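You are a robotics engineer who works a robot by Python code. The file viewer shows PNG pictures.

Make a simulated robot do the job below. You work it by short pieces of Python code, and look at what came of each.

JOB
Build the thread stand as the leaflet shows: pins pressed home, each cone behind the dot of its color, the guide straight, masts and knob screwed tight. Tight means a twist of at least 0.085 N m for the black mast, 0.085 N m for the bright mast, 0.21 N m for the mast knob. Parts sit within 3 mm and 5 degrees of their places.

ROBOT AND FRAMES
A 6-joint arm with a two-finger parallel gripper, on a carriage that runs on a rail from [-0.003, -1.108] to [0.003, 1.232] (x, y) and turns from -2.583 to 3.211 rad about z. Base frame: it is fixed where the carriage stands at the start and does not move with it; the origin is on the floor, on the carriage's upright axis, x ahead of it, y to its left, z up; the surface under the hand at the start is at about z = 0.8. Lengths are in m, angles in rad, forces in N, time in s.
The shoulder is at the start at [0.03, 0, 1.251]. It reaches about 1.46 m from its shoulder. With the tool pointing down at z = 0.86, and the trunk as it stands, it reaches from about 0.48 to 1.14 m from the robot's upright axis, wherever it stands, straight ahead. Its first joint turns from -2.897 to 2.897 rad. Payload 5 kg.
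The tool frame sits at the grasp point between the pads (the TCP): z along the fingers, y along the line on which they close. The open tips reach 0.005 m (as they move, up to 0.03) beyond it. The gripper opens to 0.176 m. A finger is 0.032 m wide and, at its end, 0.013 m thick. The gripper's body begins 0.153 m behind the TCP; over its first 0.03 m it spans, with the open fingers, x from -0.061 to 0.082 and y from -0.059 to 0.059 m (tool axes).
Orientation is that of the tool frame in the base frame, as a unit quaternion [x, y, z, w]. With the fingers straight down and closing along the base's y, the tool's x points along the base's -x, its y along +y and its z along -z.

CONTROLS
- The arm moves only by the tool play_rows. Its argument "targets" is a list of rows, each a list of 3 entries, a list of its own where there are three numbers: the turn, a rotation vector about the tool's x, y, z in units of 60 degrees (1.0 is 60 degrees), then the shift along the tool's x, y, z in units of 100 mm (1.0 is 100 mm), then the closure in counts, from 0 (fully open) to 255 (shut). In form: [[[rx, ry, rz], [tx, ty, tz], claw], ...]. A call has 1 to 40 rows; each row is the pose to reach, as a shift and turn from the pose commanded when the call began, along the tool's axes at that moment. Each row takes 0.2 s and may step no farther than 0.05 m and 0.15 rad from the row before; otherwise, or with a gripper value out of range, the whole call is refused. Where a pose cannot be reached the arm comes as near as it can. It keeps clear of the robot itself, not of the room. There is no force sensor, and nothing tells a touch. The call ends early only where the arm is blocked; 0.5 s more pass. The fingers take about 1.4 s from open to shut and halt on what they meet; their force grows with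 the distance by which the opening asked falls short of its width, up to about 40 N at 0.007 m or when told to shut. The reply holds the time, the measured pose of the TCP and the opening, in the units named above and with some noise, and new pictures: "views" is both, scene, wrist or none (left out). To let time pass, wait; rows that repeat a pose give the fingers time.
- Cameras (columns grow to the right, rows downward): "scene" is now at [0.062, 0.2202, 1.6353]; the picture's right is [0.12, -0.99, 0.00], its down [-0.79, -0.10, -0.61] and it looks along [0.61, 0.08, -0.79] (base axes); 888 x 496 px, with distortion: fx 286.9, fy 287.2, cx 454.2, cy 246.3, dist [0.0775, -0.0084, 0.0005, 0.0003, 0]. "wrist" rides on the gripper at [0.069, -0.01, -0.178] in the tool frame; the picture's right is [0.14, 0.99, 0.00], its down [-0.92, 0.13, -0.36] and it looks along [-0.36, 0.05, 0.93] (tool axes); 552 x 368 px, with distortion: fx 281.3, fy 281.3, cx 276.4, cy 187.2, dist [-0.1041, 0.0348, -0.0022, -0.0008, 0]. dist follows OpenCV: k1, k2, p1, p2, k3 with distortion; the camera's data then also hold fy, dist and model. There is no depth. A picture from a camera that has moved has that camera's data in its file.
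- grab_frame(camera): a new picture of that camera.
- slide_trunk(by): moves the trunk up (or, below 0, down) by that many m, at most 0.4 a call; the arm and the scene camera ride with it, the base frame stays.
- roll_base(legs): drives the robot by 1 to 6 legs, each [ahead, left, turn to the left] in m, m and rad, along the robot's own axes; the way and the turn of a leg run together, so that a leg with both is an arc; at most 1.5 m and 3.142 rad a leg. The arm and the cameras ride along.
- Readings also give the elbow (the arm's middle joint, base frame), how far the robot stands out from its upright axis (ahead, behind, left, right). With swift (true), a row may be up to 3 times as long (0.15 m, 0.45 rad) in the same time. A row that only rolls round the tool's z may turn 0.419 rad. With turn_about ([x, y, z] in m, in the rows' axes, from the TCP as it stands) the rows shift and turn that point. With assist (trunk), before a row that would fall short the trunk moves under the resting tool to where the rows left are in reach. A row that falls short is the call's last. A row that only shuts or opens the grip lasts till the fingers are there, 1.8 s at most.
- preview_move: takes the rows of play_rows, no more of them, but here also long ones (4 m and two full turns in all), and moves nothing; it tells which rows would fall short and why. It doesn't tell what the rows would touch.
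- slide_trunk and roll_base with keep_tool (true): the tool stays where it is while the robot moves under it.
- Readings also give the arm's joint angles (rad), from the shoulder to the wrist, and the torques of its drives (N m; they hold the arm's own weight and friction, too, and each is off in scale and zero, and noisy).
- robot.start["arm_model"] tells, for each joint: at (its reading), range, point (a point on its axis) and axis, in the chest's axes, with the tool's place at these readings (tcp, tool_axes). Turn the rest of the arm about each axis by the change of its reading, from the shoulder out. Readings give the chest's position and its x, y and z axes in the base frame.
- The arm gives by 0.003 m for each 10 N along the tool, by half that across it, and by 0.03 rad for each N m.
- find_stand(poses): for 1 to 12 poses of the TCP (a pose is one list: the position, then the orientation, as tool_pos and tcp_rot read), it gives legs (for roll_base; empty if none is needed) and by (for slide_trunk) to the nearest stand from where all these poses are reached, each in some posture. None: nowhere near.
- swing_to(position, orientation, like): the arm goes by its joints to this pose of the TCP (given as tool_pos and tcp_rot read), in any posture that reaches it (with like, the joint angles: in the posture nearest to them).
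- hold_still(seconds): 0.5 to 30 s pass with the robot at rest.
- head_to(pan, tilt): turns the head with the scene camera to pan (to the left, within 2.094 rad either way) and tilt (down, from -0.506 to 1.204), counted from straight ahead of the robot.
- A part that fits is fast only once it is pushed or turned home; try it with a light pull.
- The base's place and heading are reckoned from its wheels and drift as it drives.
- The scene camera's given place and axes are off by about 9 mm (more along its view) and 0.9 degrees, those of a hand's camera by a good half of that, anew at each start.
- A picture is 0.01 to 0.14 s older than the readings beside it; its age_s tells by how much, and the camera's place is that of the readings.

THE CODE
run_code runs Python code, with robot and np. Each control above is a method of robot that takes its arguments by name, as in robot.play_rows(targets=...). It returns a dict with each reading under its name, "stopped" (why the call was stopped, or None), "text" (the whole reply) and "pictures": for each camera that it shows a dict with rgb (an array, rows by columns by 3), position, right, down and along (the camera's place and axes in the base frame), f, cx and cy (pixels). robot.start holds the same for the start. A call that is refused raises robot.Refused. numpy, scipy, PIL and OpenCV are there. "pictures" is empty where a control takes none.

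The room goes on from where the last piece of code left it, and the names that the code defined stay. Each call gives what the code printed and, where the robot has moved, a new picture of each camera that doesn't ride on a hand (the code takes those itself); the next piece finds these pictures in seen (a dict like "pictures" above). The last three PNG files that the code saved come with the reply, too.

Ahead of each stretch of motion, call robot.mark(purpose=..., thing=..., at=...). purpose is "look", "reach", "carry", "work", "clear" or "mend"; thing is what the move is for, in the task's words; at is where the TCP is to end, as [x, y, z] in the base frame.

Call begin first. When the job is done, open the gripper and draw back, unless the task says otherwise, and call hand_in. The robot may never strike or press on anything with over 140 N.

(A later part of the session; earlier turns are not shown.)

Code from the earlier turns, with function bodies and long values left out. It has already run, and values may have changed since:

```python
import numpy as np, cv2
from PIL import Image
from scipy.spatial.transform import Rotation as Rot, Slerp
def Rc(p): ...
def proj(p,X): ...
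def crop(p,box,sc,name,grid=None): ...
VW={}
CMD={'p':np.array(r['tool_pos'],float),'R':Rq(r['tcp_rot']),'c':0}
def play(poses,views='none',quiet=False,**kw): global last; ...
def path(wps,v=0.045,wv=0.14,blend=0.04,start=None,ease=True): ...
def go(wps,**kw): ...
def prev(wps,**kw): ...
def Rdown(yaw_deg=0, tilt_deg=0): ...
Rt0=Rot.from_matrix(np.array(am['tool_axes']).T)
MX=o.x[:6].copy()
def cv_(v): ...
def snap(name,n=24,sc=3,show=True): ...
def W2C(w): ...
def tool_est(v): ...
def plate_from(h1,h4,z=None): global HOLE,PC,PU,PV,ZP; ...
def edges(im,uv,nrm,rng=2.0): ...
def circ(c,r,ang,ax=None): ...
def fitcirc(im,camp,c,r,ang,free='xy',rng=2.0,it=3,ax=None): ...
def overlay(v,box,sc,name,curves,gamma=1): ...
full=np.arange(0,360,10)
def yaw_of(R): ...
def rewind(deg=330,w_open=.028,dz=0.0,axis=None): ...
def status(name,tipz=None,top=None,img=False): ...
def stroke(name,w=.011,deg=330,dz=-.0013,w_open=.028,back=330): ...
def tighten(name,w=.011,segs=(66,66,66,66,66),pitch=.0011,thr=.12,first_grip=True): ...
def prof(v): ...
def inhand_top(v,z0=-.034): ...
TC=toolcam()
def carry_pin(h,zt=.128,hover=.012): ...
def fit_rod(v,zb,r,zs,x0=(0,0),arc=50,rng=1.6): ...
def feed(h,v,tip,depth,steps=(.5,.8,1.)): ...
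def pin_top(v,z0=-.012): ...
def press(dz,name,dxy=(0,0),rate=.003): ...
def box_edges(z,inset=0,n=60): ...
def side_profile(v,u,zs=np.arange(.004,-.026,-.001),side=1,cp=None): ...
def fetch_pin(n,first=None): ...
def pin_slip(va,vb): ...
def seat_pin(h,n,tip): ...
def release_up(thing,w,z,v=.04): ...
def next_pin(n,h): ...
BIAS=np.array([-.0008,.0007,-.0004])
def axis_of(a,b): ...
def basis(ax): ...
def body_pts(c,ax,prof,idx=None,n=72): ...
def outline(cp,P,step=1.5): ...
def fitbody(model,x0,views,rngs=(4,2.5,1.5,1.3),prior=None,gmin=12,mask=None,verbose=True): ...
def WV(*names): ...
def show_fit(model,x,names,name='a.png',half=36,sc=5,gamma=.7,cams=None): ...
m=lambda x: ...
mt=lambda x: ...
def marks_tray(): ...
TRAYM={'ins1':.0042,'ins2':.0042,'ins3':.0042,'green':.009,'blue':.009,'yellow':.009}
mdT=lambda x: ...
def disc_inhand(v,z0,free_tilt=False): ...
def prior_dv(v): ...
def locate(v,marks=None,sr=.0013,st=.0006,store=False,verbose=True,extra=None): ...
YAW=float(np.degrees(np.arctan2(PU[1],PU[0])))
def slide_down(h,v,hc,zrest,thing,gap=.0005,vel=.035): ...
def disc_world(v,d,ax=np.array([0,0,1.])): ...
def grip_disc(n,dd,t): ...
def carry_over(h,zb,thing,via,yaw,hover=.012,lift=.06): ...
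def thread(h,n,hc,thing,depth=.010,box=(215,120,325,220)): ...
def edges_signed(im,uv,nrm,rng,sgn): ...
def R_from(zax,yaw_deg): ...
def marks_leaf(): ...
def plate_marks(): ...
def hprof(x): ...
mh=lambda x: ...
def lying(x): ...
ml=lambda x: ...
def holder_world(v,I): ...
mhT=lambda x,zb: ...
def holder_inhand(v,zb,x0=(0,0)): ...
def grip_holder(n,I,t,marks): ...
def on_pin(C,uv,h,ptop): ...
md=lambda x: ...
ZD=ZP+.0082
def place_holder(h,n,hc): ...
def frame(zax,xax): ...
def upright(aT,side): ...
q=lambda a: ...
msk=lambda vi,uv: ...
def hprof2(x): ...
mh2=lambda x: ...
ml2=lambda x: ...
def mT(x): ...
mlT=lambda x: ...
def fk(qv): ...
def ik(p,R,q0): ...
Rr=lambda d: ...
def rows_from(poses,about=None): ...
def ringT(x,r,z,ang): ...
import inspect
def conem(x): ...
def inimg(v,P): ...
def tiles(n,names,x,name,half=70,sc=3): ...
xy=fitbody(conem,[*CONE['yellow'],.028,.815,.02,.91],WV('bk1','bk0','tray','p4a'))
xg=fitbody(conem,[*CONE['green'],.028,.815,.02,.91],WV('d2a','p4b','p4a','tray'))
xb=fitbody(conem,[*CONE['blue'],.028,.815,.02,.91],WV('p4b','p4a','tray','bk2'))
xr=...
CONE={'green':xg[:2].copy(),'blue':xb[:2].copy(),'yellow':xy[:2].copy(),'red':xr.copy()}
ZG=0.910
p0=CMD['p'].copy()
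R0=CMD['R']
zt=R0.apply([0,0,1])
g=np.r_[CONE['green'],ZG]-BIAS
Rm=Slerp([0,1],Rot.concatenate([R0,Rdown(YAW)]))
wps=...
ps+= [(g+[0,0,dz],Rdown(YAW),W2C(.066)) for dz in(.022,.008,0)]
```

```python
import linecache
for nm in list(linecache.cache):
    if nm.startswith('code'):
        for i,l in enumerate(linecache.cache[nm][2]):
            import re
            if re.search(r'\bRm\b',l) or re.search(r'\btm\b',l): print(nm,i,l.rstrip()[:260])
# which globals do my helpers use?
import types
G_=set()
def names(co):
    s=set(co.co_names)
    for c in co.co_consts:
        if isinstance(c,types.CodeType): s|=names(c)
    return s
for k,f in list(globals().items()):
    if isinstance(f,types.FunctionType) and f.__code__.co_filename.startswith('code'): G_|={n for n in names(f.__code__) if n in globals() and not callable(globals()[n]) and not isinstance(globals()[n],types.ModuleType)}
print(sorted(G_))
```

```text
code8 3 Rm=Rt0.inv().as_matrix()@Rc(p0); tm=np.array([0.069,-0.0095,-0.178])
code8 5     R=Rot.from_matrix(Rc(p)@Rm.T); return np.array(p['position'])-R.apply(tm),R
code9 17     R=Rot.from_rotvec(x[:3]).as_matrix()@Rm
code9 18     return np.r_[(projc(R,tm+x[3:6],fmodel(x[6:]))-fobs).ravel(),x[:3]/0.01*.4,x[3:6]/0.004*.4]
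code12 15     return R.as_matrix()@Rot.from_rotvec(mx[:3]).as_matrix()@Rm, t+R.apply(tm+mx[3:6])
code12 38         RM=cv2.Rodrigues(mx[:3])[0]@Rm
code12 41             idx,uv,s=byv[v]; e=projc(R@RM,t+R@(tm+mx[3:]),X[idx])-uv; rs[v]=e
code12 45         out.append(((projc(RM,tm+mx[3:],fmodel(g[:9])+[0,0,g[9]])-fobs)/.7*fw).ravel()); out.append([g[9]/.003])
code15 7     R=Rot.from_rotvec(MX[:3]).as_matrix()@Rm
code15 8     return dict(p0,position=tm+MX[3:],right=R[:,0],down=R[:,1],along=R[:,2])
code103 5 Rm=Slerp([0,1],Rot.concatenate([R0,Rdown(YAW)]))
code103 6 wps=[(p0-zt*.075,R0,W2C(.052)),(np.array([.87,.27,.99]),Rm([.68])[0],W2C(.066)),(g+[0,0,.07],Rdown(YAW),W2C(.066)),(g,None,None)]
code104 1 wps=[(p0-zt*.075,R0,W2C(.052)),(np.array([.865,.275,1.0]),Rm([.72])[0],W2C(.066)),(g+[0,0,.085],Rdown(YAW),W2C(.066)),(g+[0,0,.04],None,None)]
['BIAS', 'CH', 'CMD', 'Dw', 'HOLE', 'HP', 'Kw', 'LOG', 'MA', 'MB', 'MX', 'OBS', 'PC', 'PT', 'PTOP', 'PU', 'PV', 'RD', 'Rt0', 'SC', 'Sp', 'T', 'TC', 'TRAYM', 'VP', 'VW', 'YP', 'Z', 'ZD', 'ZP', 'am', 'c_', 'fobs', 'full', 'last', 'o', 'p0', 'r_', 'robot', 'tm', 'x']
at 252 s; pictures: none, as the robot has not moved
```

```python
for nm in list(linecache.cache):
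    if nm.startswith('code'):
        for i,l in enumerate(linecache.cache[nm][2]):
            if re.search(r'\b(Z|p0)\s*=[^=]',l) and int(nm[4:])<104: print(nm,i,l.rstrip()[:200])
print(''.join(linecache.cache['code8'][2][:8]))
for k,f in list(globals().items()):
    if isinstance(f,types.FunctionType) and f.__code__.co_filename.startswith('code'):
        u=names(f.__code__)&{'p0','Z','Rm','x','o','T','c_','r_'}
        if u: print(k,u,end='; ')
Rm=Rot.from_rotvec(-MX[:3]).as_matrix()@Rc(TC); print(Rm)
```

```text
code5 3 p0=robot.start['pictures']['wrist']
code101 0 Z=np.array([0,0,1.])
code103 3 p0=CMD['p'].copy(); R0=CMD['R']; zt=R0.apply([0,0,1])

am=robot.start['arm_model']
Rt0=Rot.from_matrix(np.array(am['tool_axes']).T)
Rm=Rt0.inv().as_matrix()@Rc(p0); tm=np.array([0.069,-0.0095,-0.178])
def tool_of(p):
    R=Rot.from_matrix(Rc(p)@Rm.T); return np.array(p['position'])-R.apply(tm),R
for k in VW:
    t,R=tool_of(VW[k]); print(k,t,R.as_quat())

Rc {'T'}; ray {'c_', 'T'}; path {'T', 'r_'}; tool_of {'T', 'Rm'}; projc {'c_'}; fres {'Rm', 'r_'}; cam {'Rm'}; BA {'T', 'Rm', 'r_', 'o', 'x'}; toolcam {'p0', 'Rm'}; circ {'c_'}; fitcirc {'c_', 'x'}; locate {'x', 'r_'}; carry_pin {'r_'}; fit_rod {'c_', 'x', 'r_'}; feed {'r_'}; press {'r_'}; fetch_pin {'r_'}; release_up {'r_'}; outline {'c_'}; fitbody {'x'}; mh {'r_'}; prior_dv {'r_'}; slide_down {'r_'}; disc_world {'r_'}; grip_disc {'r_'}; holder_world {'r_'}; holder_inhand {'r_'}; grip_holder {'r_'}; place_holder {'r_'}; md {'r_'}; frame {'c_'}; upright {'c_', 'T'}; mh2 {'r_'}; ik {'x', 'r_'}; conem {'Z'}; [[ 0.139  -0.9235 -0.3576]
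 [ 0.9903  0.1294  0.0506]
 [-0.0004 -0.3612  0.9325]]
at 252 s; pictures: none, as the robot has not moved
```

```python
p0=robot.start['pictures']['wrist']
print(np.abs(Rm-Rt0.inv().as_matrix()@Rc(p0)).max())
Rm=Rt0.inv().as_matrix()@Rc(p0)
snap('cga',n=12,sc=2)
def cone_top_in_hand(v,c=(0,0,-.011)):
    im=VW[v]['rgb']; c=np.array(c,float)
    for rg in range(2):
        a=fitcirc(im,TC,c.copy(),.0093,full,'xy'); c=a[0]
    a=fitcirc(im,TC,c.copy(),.0093,full,'xyr'); b=fitcirc(im,TC,a[0].copy(),.0126,full,'xyr'); return a,b
a_,b_=cone_top_in_hand('cga'); print(a_,b_)
overlay('cga',(200,140,350,290),6,'a.png',[proj(TC,circ(a_[0],a_[1],full)),proj(TC,circ(b_[0],b_[1],full))],.8)
```

```text
4.440892098500626e-16
cga cam-derived err mm [ 0.3 -1.2 -1. ] mrad [-2.1  1.7  0.6]
(array([-0.    ,  0.0014, -0.011 ]), np.float64(0.009373737951989118), 0.06531938650695761) (array([ 0.0001,  0.0015, -0.011 ]), np.float64(0.01256622496055907), 0.06957715907127543)
at 252 s; pictures: w.png, a.png
```

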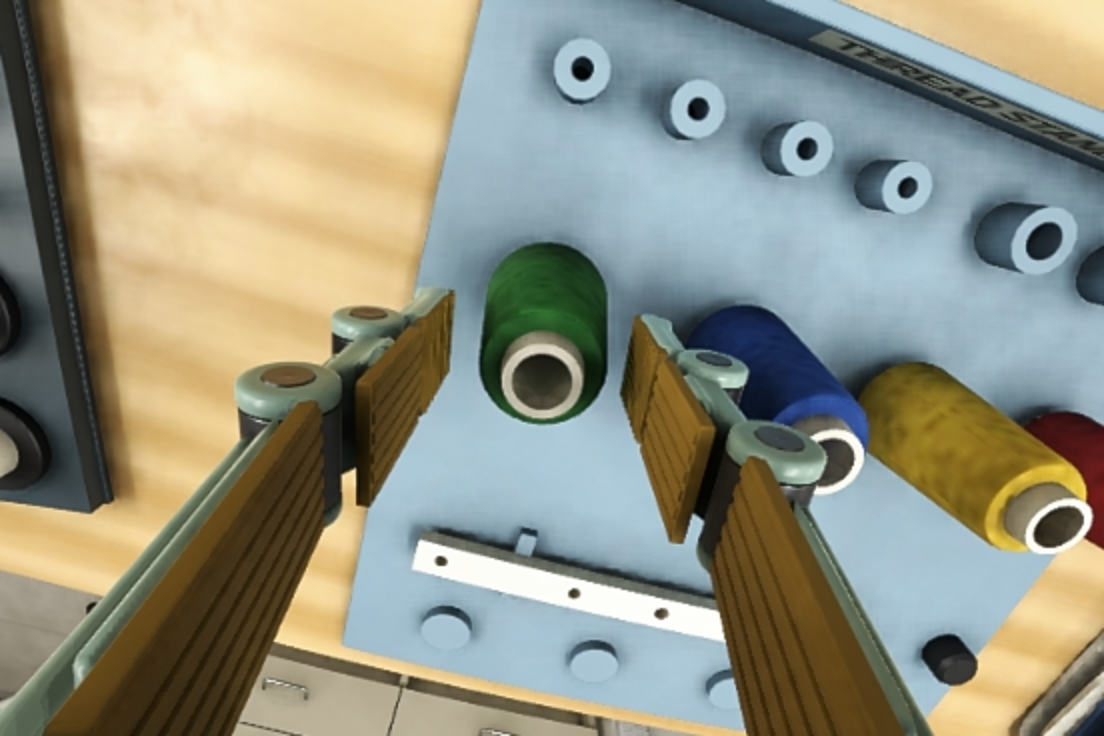

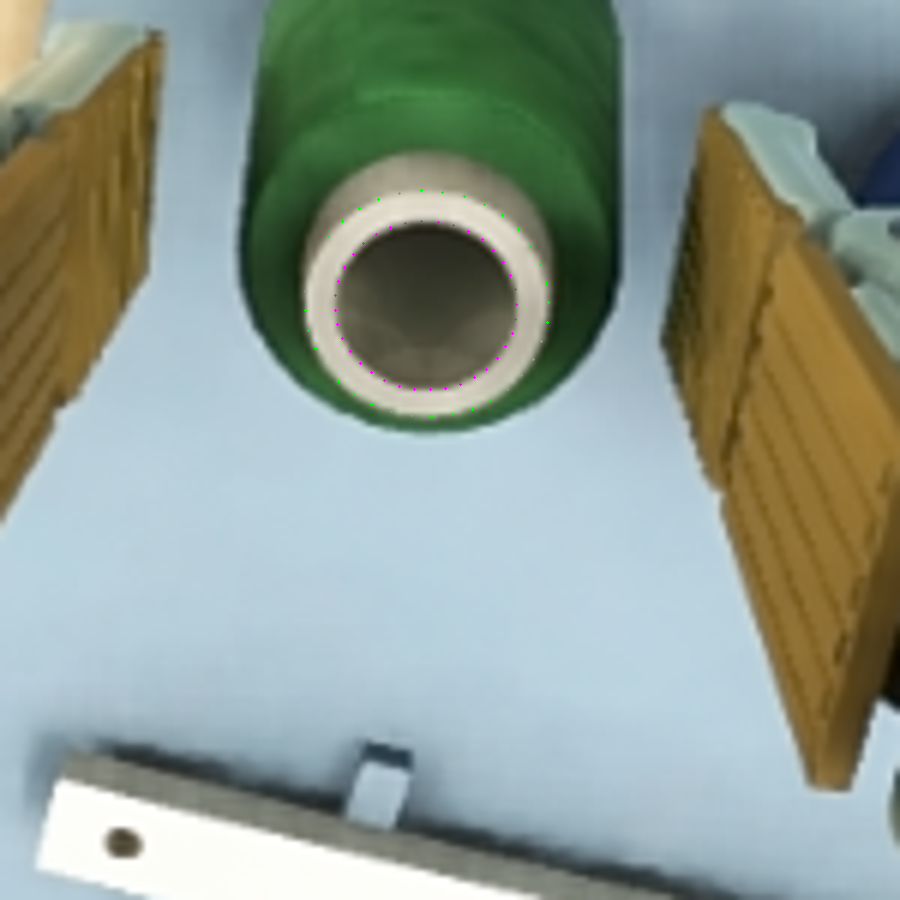

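```python
ZFOOT=ZG-.8085
def grip_cone(col,off):
    gp=CMD['p']+CMD['R'].apply([0,off[1],0])
    robot.mark(purpose='reach',thing=col+' cone',at=list(map(float,gp)))
    play([(gp,CMD['R'],W2C(.056)),(gp,CMD['R'],W2C(.041))])
    TRAYM.pop(col,None)
def carry_cone(col,h,via):
    gp=CMD['p'].copy(); tg=np.r_[HOLE[h][:2],ZP+.130+.014+ZFOOT]-BIAS
    robot.mark(purpose='carry',thing=col+' cone',at=list(map(float,tg)))
    go([(gp+[0,0,.06],None,None)]+[(np.array(v_),None,None) for v_ in via]+[(tg,None,None)],blend=.06)
grip_cone('green',a_[0])
snap('cgb',n=8,show=False); print(cone_top_in_hand('cgb'))
if .04<last['gripper_width']<.05:
    carry_cone('green','h3',[(.792,.20,1.05),(.783,.10,1.075)])
    snap('cgc',n=12,sc=2); print(cone_top_in_hand('cgc')); locate('cgc')
```

```text
t 252.9 pos [0.8067 0.3454 0.9115] err mm [-0.1 -0.6  1.1] mrad [-0.2  2.   1. ] w 0.0467 q [0.129, 0.864, 0.0, 1.792, -0.002, 0.489, -0.281] tq [0.47, -66.68, 0.71, -10.79, 0.1, 0.4, -0.11]
cgb cam-derived err mm [-0.9 -0.5 -0.7] mrad [-0.1  2.5 -0.5]
((array([ 0.   , -0.   , -0.011]), np.float64(0.009356335280603286), 0.08983769638777014), (array([ 0.0001, -0.0001, -0.011 ]), np.float64(0.012537789864212138), 0.08692507238503491))
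t 255.5 pos [0.7826 0.0391 1.0658] err mm [-1.8 -0.9  0.2] mrad [-4.1  1.7  1. ] w 0.0467 q [0.496, 0.764, 0.0, 1.564, -0.005, 0.813, -0.646] tq [3.07, -70.12, 0.24, -14.34, 0.31, 0.39, -0.33]
cgc cam-derived err mm [-0.6 -0.1  0. ] mrad [-3.6 -0.9  1.9]
((array([ 0.    , -0.0001, -0.011 ]), np.float64(0.009343388172291831), 0.08056152369446819), (array([ 0.0001, -0.0001, -0.011 ]), np.float64(0.012537735308436623), 0.09941562931489006))
cgc ['db', 'dg', 'dy', 'Lr'] res 0.17 tool [0.7836 0.0401 1.0648] vs cmd mm [-0.75  0.07 -0.86] mrad [-3.2 -0.6  2.1] vs prior [-0.  -0.7  1.   0.3  0.4 -0. ]
at 256 s; pictures: scene, w.png
```

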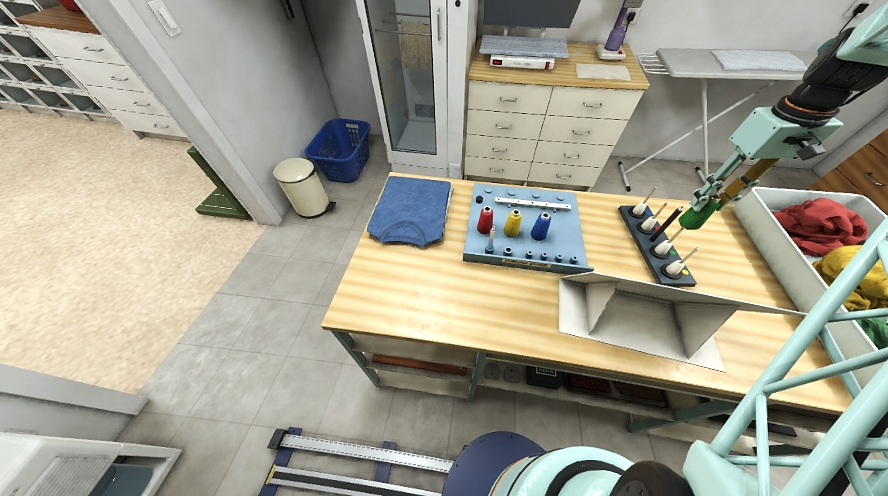

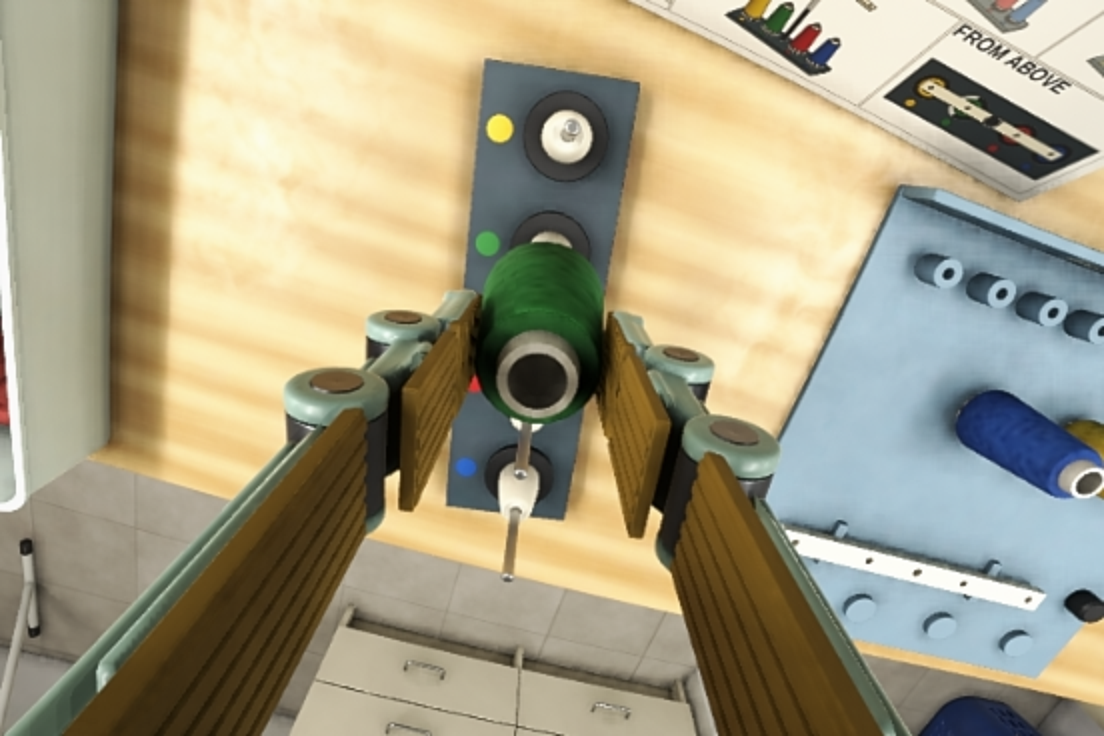

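```python
def cone_hand(v,show=None):
    a,b=cone_top_in_hand(v); top=(a[0]+b[0])/2
    def m(x):
        ax=np.array([x[0],x[1],1.]); ax/=np.linalg.norm(ax)
        return body_pts(top,ax,[(.0288,.102),(.0213,.013)])
    c0=proj(TC,np.array([0,0,.05])).ravel()
    x_=fitbody(m,[0,0],[(VW[v]['rgb'],TC)],rngs=(3,2,1.5),mask=lambda vi,uv:uv[:,1]<148,verbose=False)
    ax=np.array([x_[0],x_[1],1.]); ax/=np.linalg.norm(ax)
    if show: overlay(v,(200,90,350,240),6,show,[outline(TC,m(x_),2)[3]],.7)
    print(v,'top',top*1e3,'lean deg',np.degrees(x_))
    return top,ax
for v in('cga','cgb','cgc'): top,ax=cone_hand(v,'a.png')
t,R=tool_est('cgc'); print('foot',t+R.apply(top+ax*.1125),HOLE['h3'])
```

```text
cga top [  0.0213   1.4241 -11.    ] lean deg [-0.037   0.0318]
cgb top [  0.0476  -0.0686 -11.    ] lean deg [-0.0219 -0.1494]
cgc top [  0.0651  -0.0649 -11.    ] lean deg [-0.1378 -0.2515]
foot [0.784  0.0392 0.9633] [0.7836 0.0407 0.8197]
at 256 s; pictures: a.png
```

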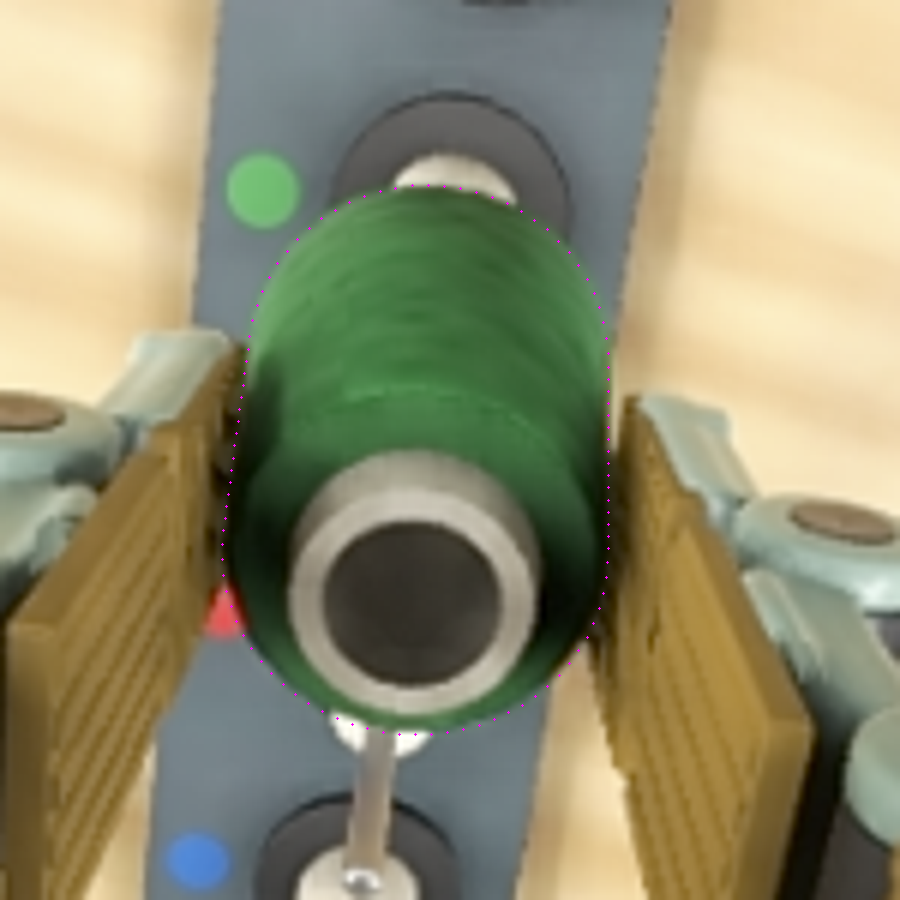

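```python
foot=top+ax*.1125
slide_down('h3','cgc',foot,ZD,'green cone',gap=.010,vel=.03)
snap('cgd',n=12,sc=2); t,R=locate('cgd'); top2,ax2=cone_hand('cgd'); print(cone_top_in_hand('cgd')); print('foot',t+R.apply(top2+ax2*.1125),HOLE['h3'],ZD)
```

```text
t 257.3 pos [0.7836 0.0404 0.9399] err mm [-0.4 -1.1 -0.4] mrad [-2.3  3.8  3. ] w 0.0467 q [0.494, 0.895, 0.0, 1.6, -0.003, 0.648, -0.646] tq [2.05, -71.31, 0.74, -12.52, 0.23, 0.41, -0.18]
cgd cam-derived err mm [-0.7 -0.6 -0.7] mrad [0.3 1.1 2.3]
cgd ['db', 'dg', 'dy', 'Ly'] res 0.43 tool [0.7835 0.0416 0.9397] vs cmd mm [-0.5   0.15 -0.59] mrad [-0.8  1.1  1.9] vs prior [-0.4 -1.1 -0.4 -0.1  0.9  0.9]
cgd top [  0.0727  -0.066  -11.    ] lean deg [ 0.1165 -0.0945]
((array([ 0.    , -0.0001, -0.011 ]), np.float64(0.009345035623514927), 0.08045278254588081), (array([ 0.0001, -0.0001, -0.011 ]), np.float64(0.012538898832296676), 0.09108437819374554))
foot [0.7831 0.0413 0.8382] [0.7836 0.0407 0.8197] 0.8279442323302508
at 257 s; pictures: scene, w.png
```

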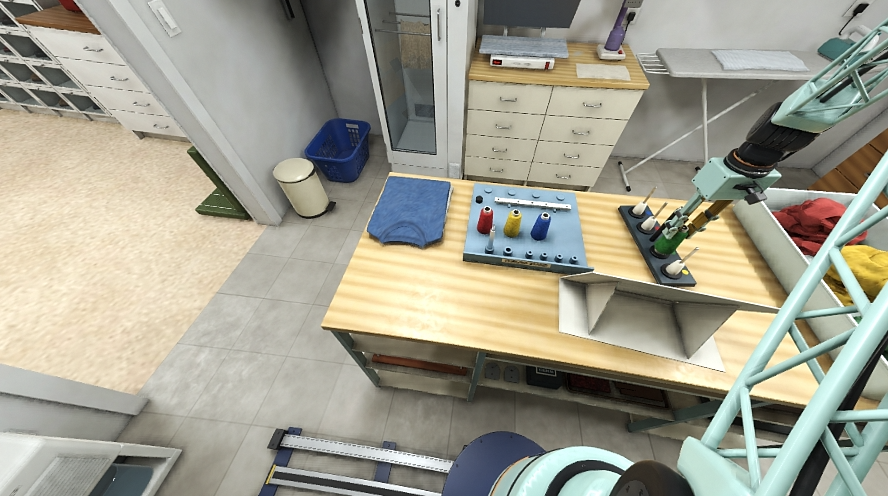

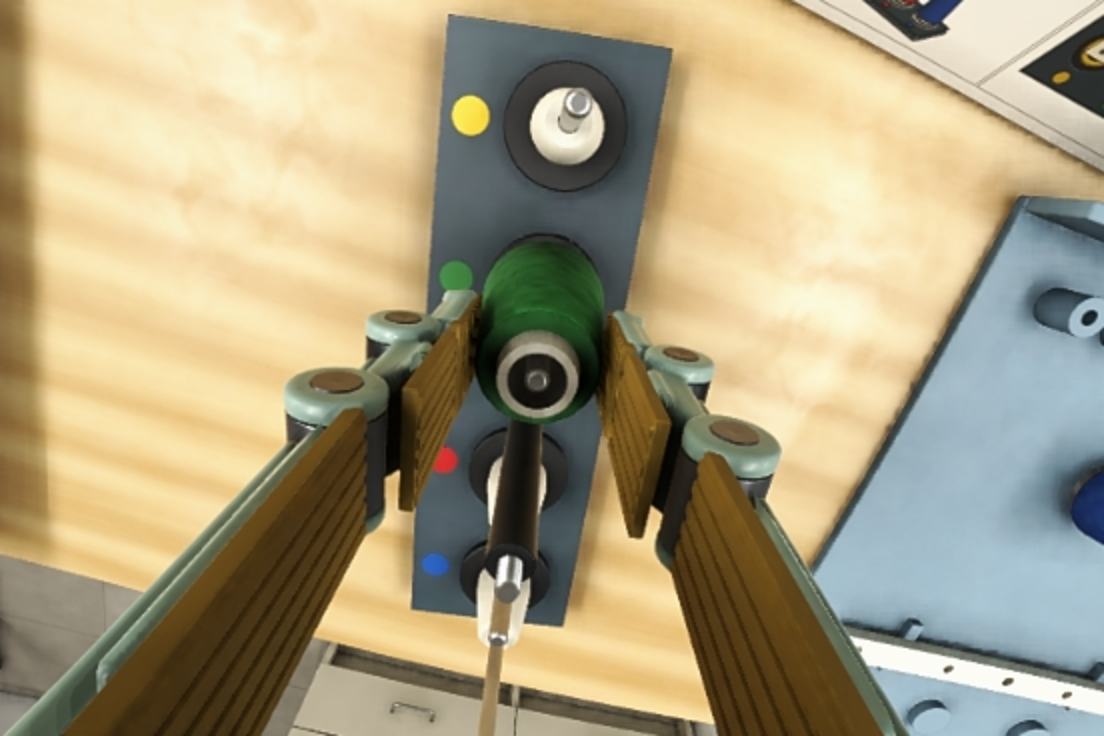

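```python
slide_down('h3','cgd',top2+ax2*.1125,ZD,'green cone',gap=.0003,vel=.01)
snap('cge',n=10,show=False); t,R=locate('cge'); print(cone_top_in_hand('cge'))
first=release_up('green cone',.066,1.0)
snap('cgf',n=12,sc=2); t,R=locate('cgf'); a_,b_=cone_top_in_hand('cgf'); print(a_,b_, t+R.apply(a_[0]), 'expected top',ZD+.1125)
```

```text
t 258.2 pos [0.7849 0.0408 0.9321] err mm [ 0.5 -0.1  1.8] mrad [-2.3  3.8  3. ] w 0.0467 q [0.494, 0.908, 0.0, 1.599, -0.003, 0.639, -0.646] tq [1.28, -70.97, 1.14, -11.55, 0.24, 0.42, -0.19]
cge cam-derived err mm [-0.4 -1.1  1.1] mrad [-2.2  1.3  0.2]
cge ['db', 'dr', 'dg', 'dy', 'Ly'] res 0.96 tool [0.7839 0.0412 0.9305] vs cmd mm [-0.51  0.25  0.2 ] mrad [-2.1  1.8  1.2] vs prior [-0.5 -0.5  0.  -0.7  0.7 -0.3]
((array([ 0.    , -0.0001, -0.011 ]), np.float64(0.009347180812798436), 0.0832710511062732), (array([ 0.0001, -0.0001, -0.011 ]), np.float64(0.012541455106924854), 0.10109490263506858))
cgf cam-derived err mm [-0.3 -1.1  1. ] mrad [-2.   1.7  0.2]
cgf ['db', 'dr', 'dg', 'dy', 'Ly'] res 0.37 tool [0.7842 0.0412 0.9304] vs cmd mm [-0.23  0.28  0.07] mrad [-2.1  2.4  2. ] vs prior [-0.6 -0.1  0.7 -0.5  0.8 -0.3]
(array([ 0.0004, -0.0003, -0.011 ]), np.float64(0.0093195031433155), 0.051787536948319904) (array([ 0.0005, -0.0004, -0.011 ]), np.float64(0.012522638581791203), 0.07913867365147234) [0.7839 0.0408 0.9414] expected top 0.9404442323302509
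at 259 s; pictures: scene, w.png
```

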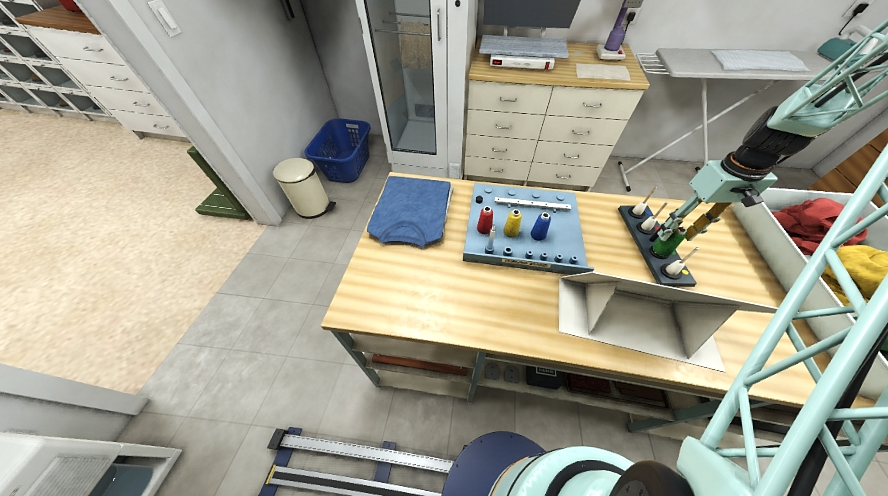

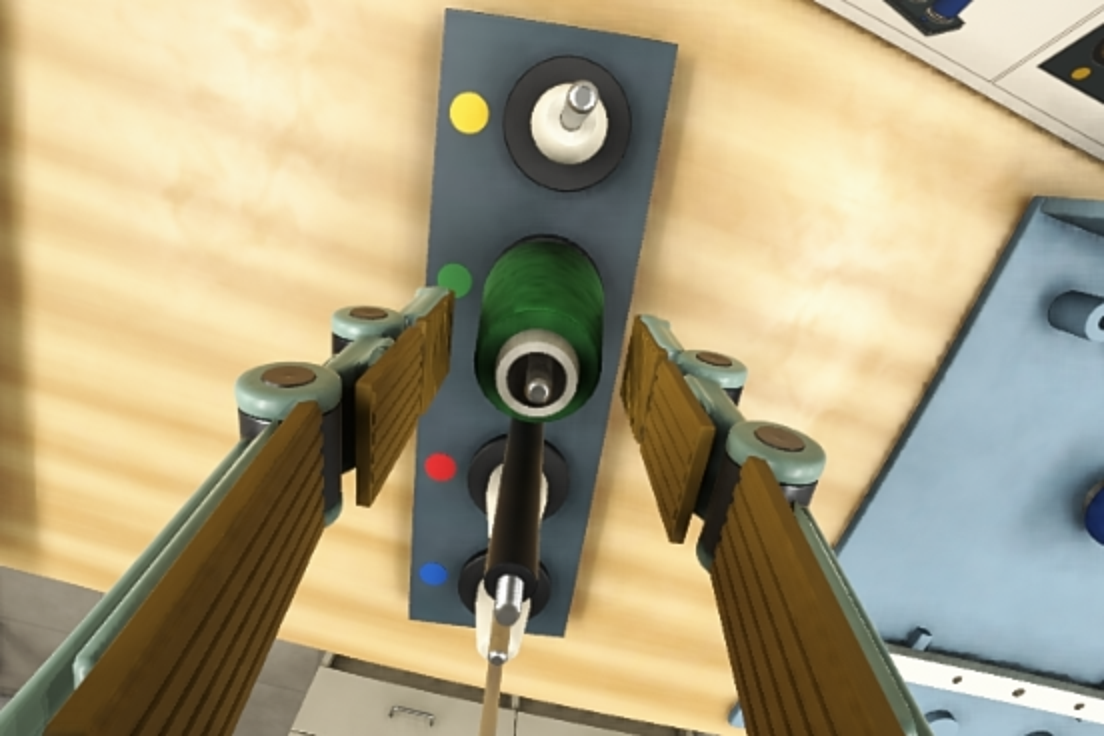

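```python
def fetch_cone(col,n,via=()):
    pz=CMD['p'].copy(); gc=np.r_[CONE[col],ZG]-BIAS+[0,.001,0]
    robot.mark(purpose='reach',thing=col+' cone',at=list(map(float,gc)))
    wps=[(np.r_[pz[:2],1.025],None,None)]+[(np.array(v_),None,None) for v_ in via]+[(gc+[0,0,.09],Rdown(YAW),W2C(.066)),(gc+[0,0,.04],None,None)]
    ps=path(wps,blend=.03)+[(gc+[0,0,dz],Rdown(YAW),W2C(.066)) for dz in(.022,.008,0)]
    play(ps); snap(n+'a',n=8,show=False); a,b=cone_top_in_hand(n+'a'); print(a,b); return a[0],a[2]
off,rs=fetch_cone('blue','cb')
if abs(off[0])<.003 and abs(off[1])<.003 and rs<.2:
    grip_cone('blue',off)
    if .04<last['gripper_width']<.05:
        carry_cone('blue','h1',[(.89,.29,1.05),(.96,.135,1.075)])
        snap('cbc',n=12,sc=2); t,R=locate('cbc'); top,ax=cone_hand('cbc'); foot=top+ax*.1125; print('foot',t+R.apply(foot),HOLE['h1'])
```

```text
t 262.5 pos [0.8062 0.4437 0.9105] err mm [-1.1 -2.   0.1] mrad [-4.1  1.7  1. ] w 0.0655 q [0.002, 0.859, 0.0, 1.81, -0.005, 0.473, -0.15] tq [1.82, -66.25, 1.0, -9.79, 0.2, 0.43, -0.36]
cba cam-derived err mm [-0.3 -0.  -0.2] mrad [-0.4 -0.9 -0.3]
(array([-0.0003, -0.0002, -0.011 ]), np.float64(0.009384309173289633), 0.06595626370264092) (array([-0.0003, -0.0003, -0.011 ]), np.float64(0.012583391413423168), 0.07886748336982831)
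t 264.1 pos [0.8061 0.4436 0.9108] err mm [-1.2 -1.8  0.4] mrad [ 0.2 -2.  -1. ] w 0.0467 q [0.002, 0.859, 0.0, 1.81, -0.005, 0.471, -0.15] tq [2.24, -66.2, 0.59, -9.06, 0.22, 0.39, -0.24]
t 267.1 pos [0.9702 0.0689 1.0665] err mm [-1.9 -0.5  0.9] mrad [-3.8 -2.3 -1. ] w 0.0467 q [0.382, 0.995, 0.0, 1.035, -0.003, 1.108, -0.534] tq [1.52, -79.78, 1.65, -17.11, 0.24, 0.38, -0.22]
cbc cam-derived err mm [-0.6 -0.9 -0. ] mrad [-4.4 -3.4 -0.1]
cbc ['db', 'dr'] res 0.07 tool [0.971  0.069  1.0652] vs cmd mm [-1.11 -0.36 -0.42] mrad [-3.3 -3.1 -0.7] vs prior [ 0.2  0.   0.3 -0.   0.2  0.1]
cbc top [ -0.3262  -0.2714 -11.    ] lean deg [0.183  0.1445]
foot [0.9713 0.0687 0.9637] [0.9713 0.0701 0.8197]
at 267 s; pictures: scene, w.png
```

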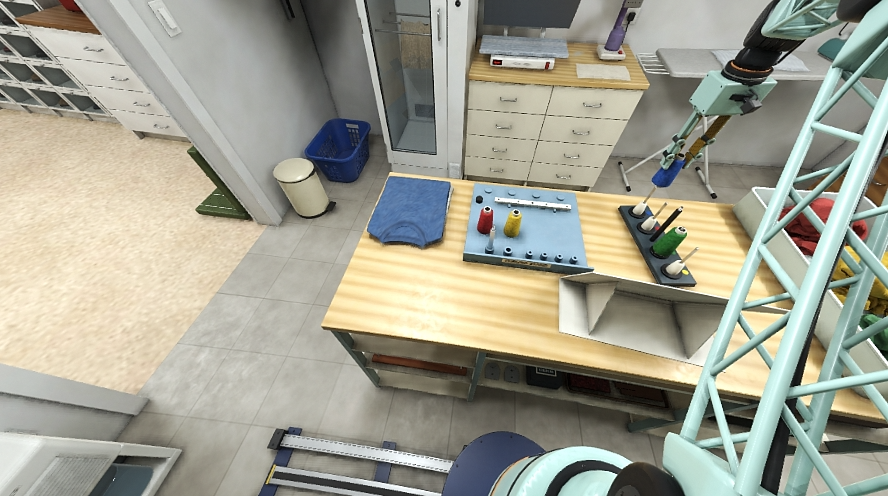

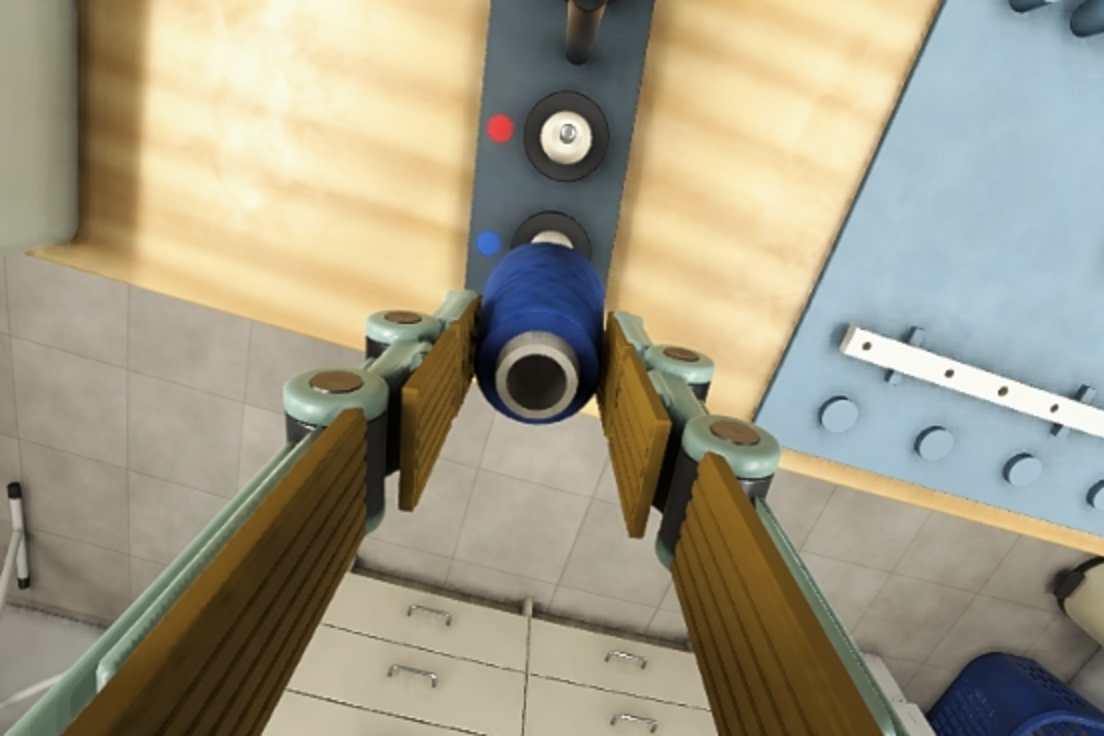

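```python
def set_cone(col,h,n,foot):
    t,R=tool_est(n+'c'); e=np.r_[HOLE[h][:2],ZD+.0002]-(t+R.apply(foot)); tg=CMD['p']+e
    robot.mark(purpose='carry',thing=col+' cone',at=list(map(float,tg)))
    play(path([(tg+[0,0,.012],None,None)],v=.032)+[(tg+[0,0,.004],CMD['R'],CMD['c']),(tg,CMD['R'],CMD['c'])])
    snap(n+'e',n=8,show=False); t,R=locate(n+'e'); a,b=cone_top_in_hand(n+'e'); z_=(t+R.apply(a[0]))[2]; print(a,b,z_)
    if abs(z_-.9406)<.002:
        release_up(col+' cone',.066,1.025)
        snap(n+'f',n=12,sc=2); t,R=locate(n+'f'); a,b=cone_top_in_hand(n+'f'); print(a,b,'top',t+R.apply(a[0]),HOLE[h])
set_cone('blue','h1','cb',foot)
```

```text
t 268.9 pos [0.9719 0.0695 0.9311] err mm [-0.2 -1.3  1. ] mrad [-2.  -0.2  1. ] w 0.0467 q [0.382, 1.11, 0.0, 1.079, -0.002, 0.951, -0.532] tq [2.49, -82.97, 1.25, -15.7, 0.12, 0.28, -0.29]
cbe cam-derived err mm [-1.1  0.6  1.2] mrad [-1.2 -1.4  0.1]
cbe ['db', 'dr'] res 0.6 tool [0.9715 0.0713 0.932 ] vs cmd mm [-0.63  0.57  1.96] mrad [-0.9 -0.9  1.4] vs prior [ 0.1  0.3  1.2 -0.1  0.8  1.8]
(array([-0.0004, -0.0003, -0.011 ]), np.float64(0.00938691609187367), 0.04142254071153861) (array([-0.0003, -0.0003, -0.011 ]), np.float64(0.012541867641212708), 0.06688963559023842) 0.9430207429128278
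at 269 s; pictures: scene
```

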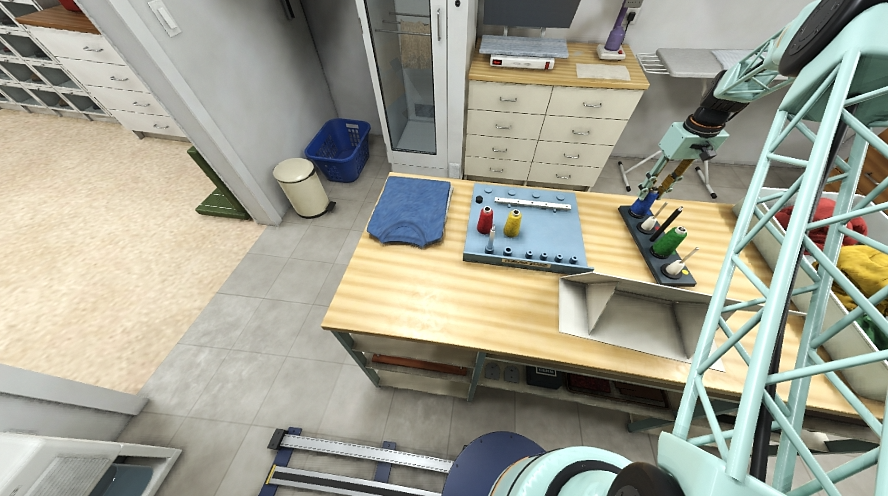

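```python
release_up('blue cone',.066,1.025)
snap('cbf',n=12,sc=2); t,R=locate('cbf'); a_,b_=cone_top_in_hand('cbf'); print(a_,b_,'top',t+R.apply(a_[0]),HOLE['h1'])
Image.fromarray(np.hstack([np.array(crop(VW[v],(230,110,310,220),6,'/tmp/t.png')) for v in('cgf','cbf')])).save('a.png')
```

```text
cbf cam-derived err mm [-1.2  0.6  1.3] mrad [-1.3 -1.8  0. ]
cbf ['dr'] res 0.01 tool [0.9712 0.0707 0.9304] vs cmd mm [-0.88 -0.09  0.35] mrad [-0.9 -1.2  0. ] vs prior [ 0.1  0.1 -0.1 -0.3  0.2 -0. ]
(array([-0.0002, -0.0002, -0.011 ]), np.float64(0.009343842535908527), 0.05044758212690341) (array([-0.0001, -0.0002, -0.011 ]), np.float64(0.012517812439051383), 0.09035516796637984) top [0.9715 0.0705 0.9414] [0.9713 0.0701 0.8197]
at 270 s; pictures: scene, w.png, t.png, a.png
```

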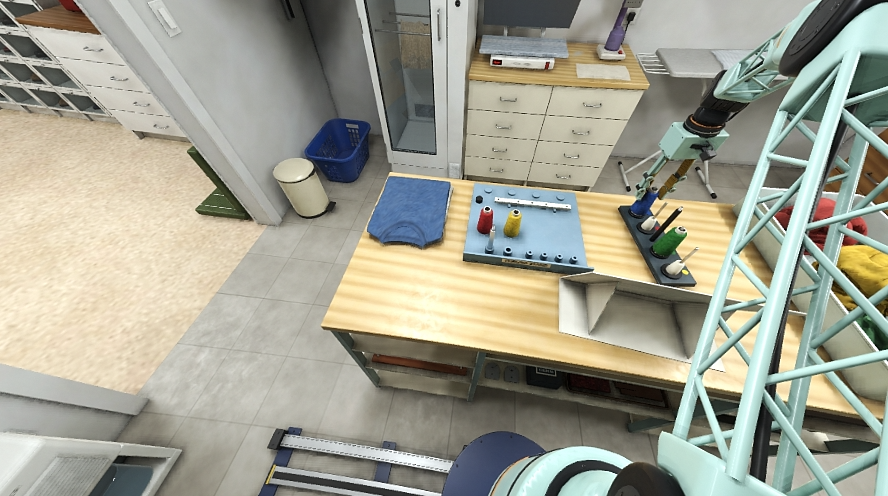

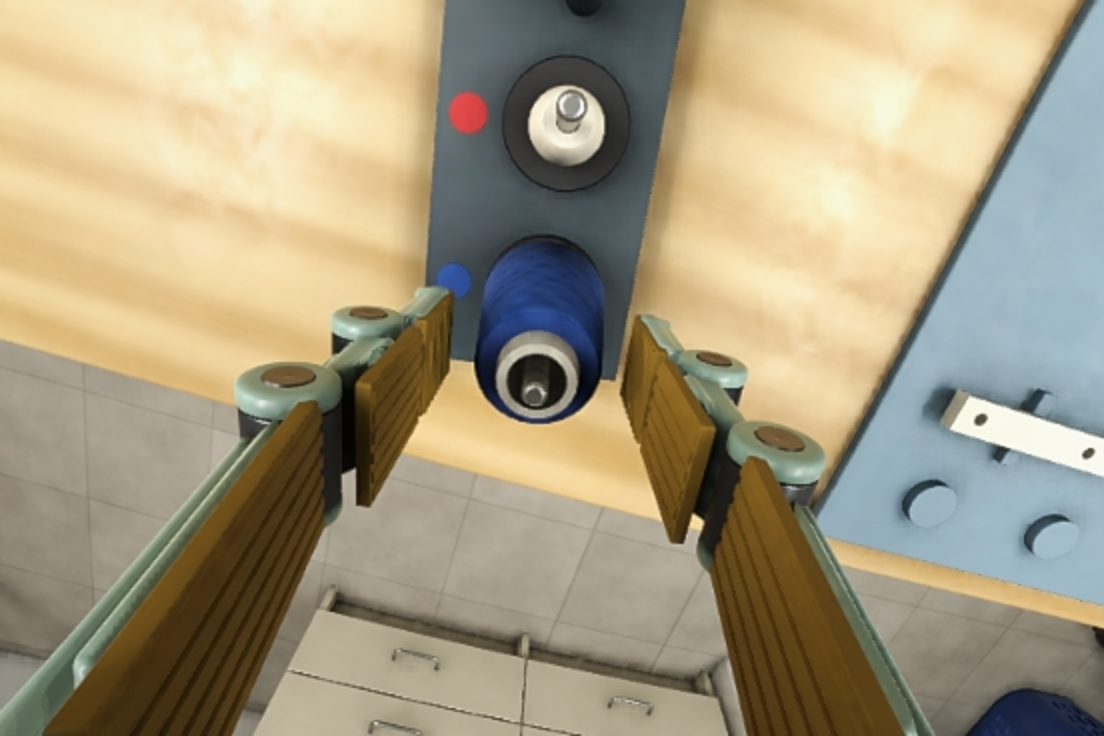

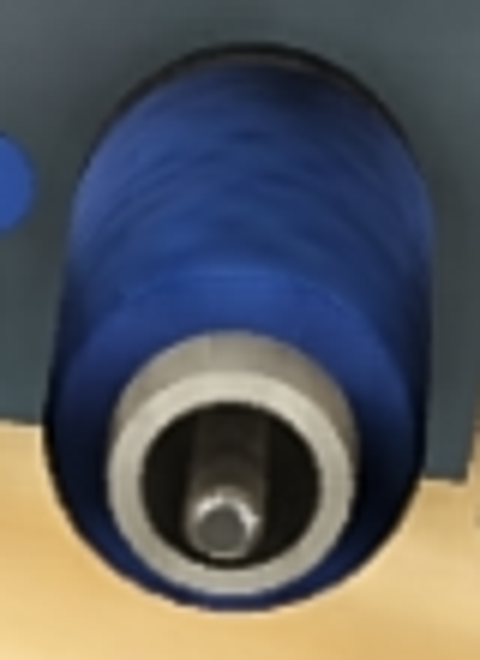

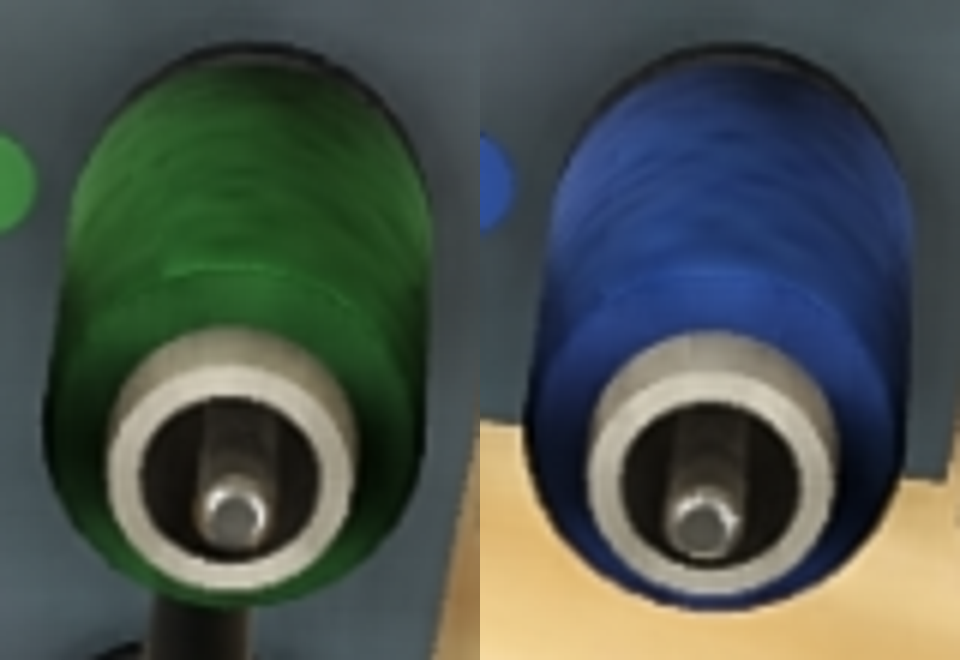

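```python
off,rs=fetch_cone('yellow','cy')
if abs(off[0])<.003 and abs(off[1])<.003 and rs<.2:
    grip_cone('yellow',off)
    if .04<last['gripper_width']<.05:
        carry_cone('yellow','h4',[(.76,.33,1.05),(.708,.10,1.075)])
        snap('cyc',n=12,sc=2); t,R=locate('cyc'); top,ax=cone_hand('cyc'); foot=top+ax*.1125; print('foot',t+R.apply(foot),HOLE['h4'])
```

```text
t 273.7 pos [0.8069 0.5444 0.9112] err mm [-0.8 -1.1  0.8] mrad [-2.  -0.2  1. ] w 0.066 q [-0.126, 0.864, 0.0, 1.791, -0.005, 0.487, -0.021] tq [2.14, -66.53, 1.35, -9.7, 0.03, 0.41, -0.13]
cya cam-derived err mm [-0.   0.1  0.4] mrad [-2.6 -1.4 -1.6]
(array([-0.    , -0.0001, -0.011 ]), np.float64(0.009355951545627279), 0.10110052576484951) (array([ 0.    , -0.0001, -0.011 ]), np.float64(0.0125079506889738), 0.08507638455736469)
t 275.0 pos [0.8068 0.5443 0.9108] err mm [-1.  -1.1  0.4] mrad [-2.  -0.2  1. ] w 0.0461 q [-0.127, 0.864, 0.0, 1.792, -0.005, 0.485, -0.021] tq [1.86, -66.56, 0.43, -10.24, 0.17, 0.45, -0.14]
t 278.6 pos [0.7038 0.0281 1.0678] err mm [-1.5  0.4  2.2] mrad [-4.  -0.3 -1. ] w 0.0461 q [0.555, 0.688, 0.0, 1.737, -0.005, 0.714, -0.703] tq [1.41, -62.61, 0.61, -12.5, 0.2, 0.32, -0.39]
cyc cam-derived err mm [-0.8  0.6  0.6] mrad [-4.8 -2.7  2.2]
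cyc ['db', 'dr', 'dy', 'Lr'] res 0.34 tool [0.7044 0.0289 1.066 ] vs cmd mm [-0.96  1.25  0.35] mrad [-3.7 -2.6  1.3] vs prior [ 0.1 -0.8  1.1  0.1  0.6 -0.1]
cyc top [ -0.2091  -0.2618 -11.    ] lean deg [0.2538 0.1124]
foot [0.7043 0.0284 0.9645] [0.7045 0.0284 0.8197]
at 279 s; pictures: scene, w.png
```

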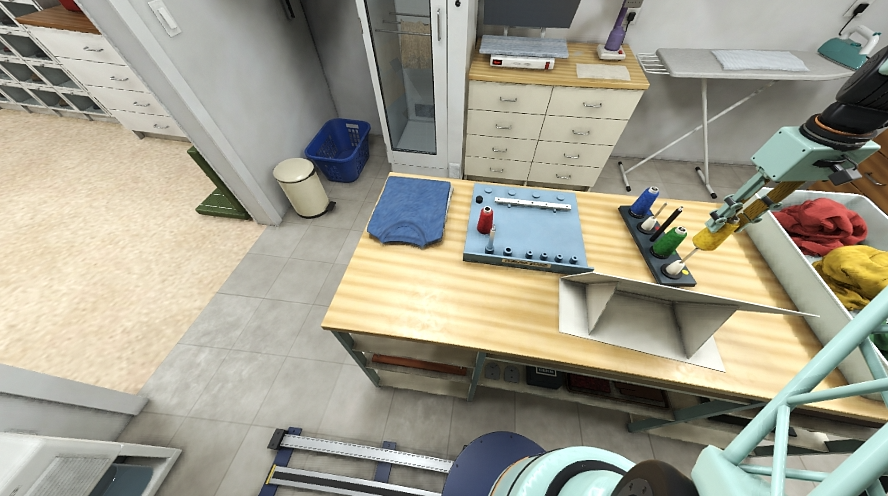

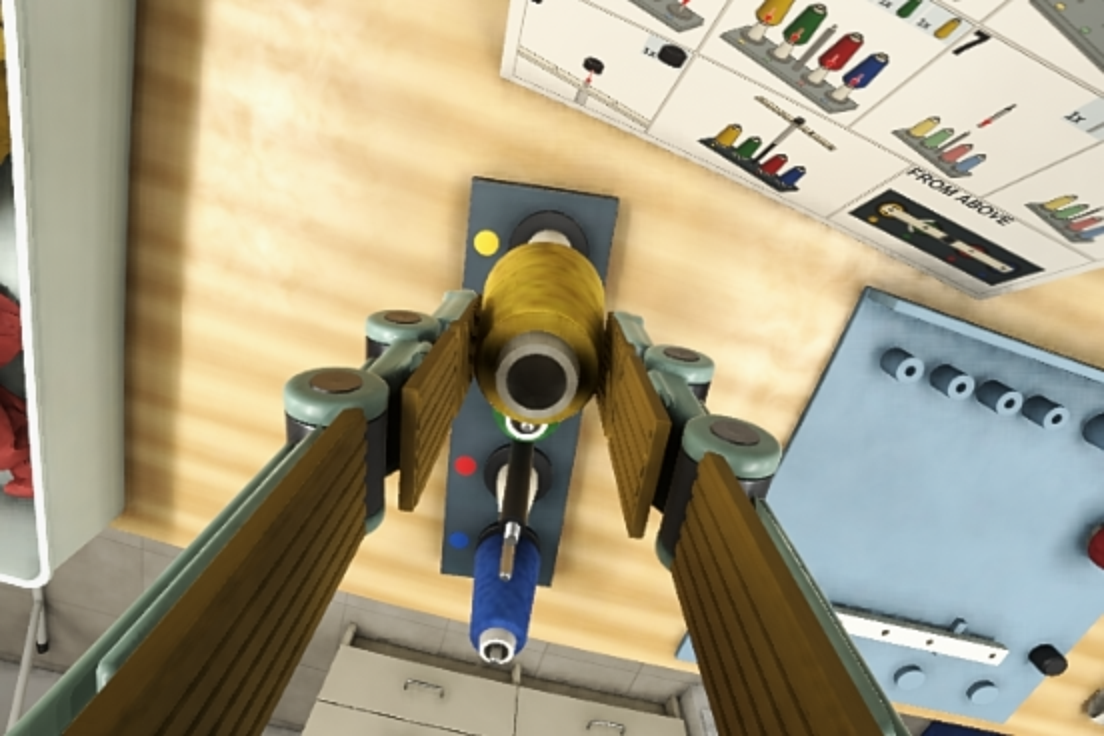

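```python
def set_cone(col,h,n,foot):
    t,R=tool_est(n+'c'); e=np.r_[HOLE[h][:2],ZD+.0002]-(t+R.apply(foot)); tg=CMD['p']+e
    robot.mark(purpose='carry',thing=col+' cone',at=list(map(float,tg)))
    play(path([(tg+[0,0,.012],None,None)],v=.032)+[(tg+[0,0,.004],CMD['R'],CMD['c']),(tg,CMD['R'],CMD['c'])])
    snap(n+'e',n=8,show=False); a,b=cone_top_in_hand(n+'e'); print(a,b)
    if abs(last['tool_pos'][2]-.931)<.0025 and abs(a[0][0])<.002:
        release_up(col+' cone',.066,1.025)
        snap(n+'f',n=12,sc=2); t,R=locate(n+'f'); a,b=cone_top_in_hand(n+'f'); print(a,b,'top',t+R.apply(a[0]),HOLE[h])
set_cone('yellow','h4','cy',foot)
```

```text
t 280.3 pos [0.7045 0.0279 0.9303] err mm [-1.   0.3  1. ] mrad [ 0.  0. -1.] w 0.0461 q [0.557, 0.848, 0.0, 1.766, -0.003, 0.527, -0.705] tq [2.0, -66.7, 1.3, -10.94, 0.17, 0.06, -0.29]
cye cam-derived err mm [-0.8 -0.8  0.5] mrad [-1.4 -0.8 -1.8]
(array([-0.0003, -0.0003, -0.011 ]), np.float64(0.009384209317496216), 0.04980900735483116) (array([-0.0002, -0.0002, -0.011 ]), np.float64(0.012547621510948154), 0.1506470730900655)
cyf cam-derived err mm [ 0.4 -0.9  1. ] mrad [-2.9 -2.8  1. ]
cyf ['db', 'dr', 'dg', 'dy'] res 0.25 tool [0.7055 0.0277 0.9282] vs cmd mm [-0.02  0.14 -1.08] mrad [-0.4 -1.9  1.1] vs prior [ 0.3 -0.2  1.5 -0.1  0.5 -0.1]
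(array([-0.0007, -0.0002, -0.011 ]), np.float64(0.00944454967518809), 0.05223102552896575) (array([-0.0006, -0.0002, -0.011 ]), np.float64(0.012611055249612523), 0.07353122983375475) top [0.7061 0.0277 0.9392] [0.7045 0.0284 0.8197]
at 281 s; pictures: scene, w.png
```

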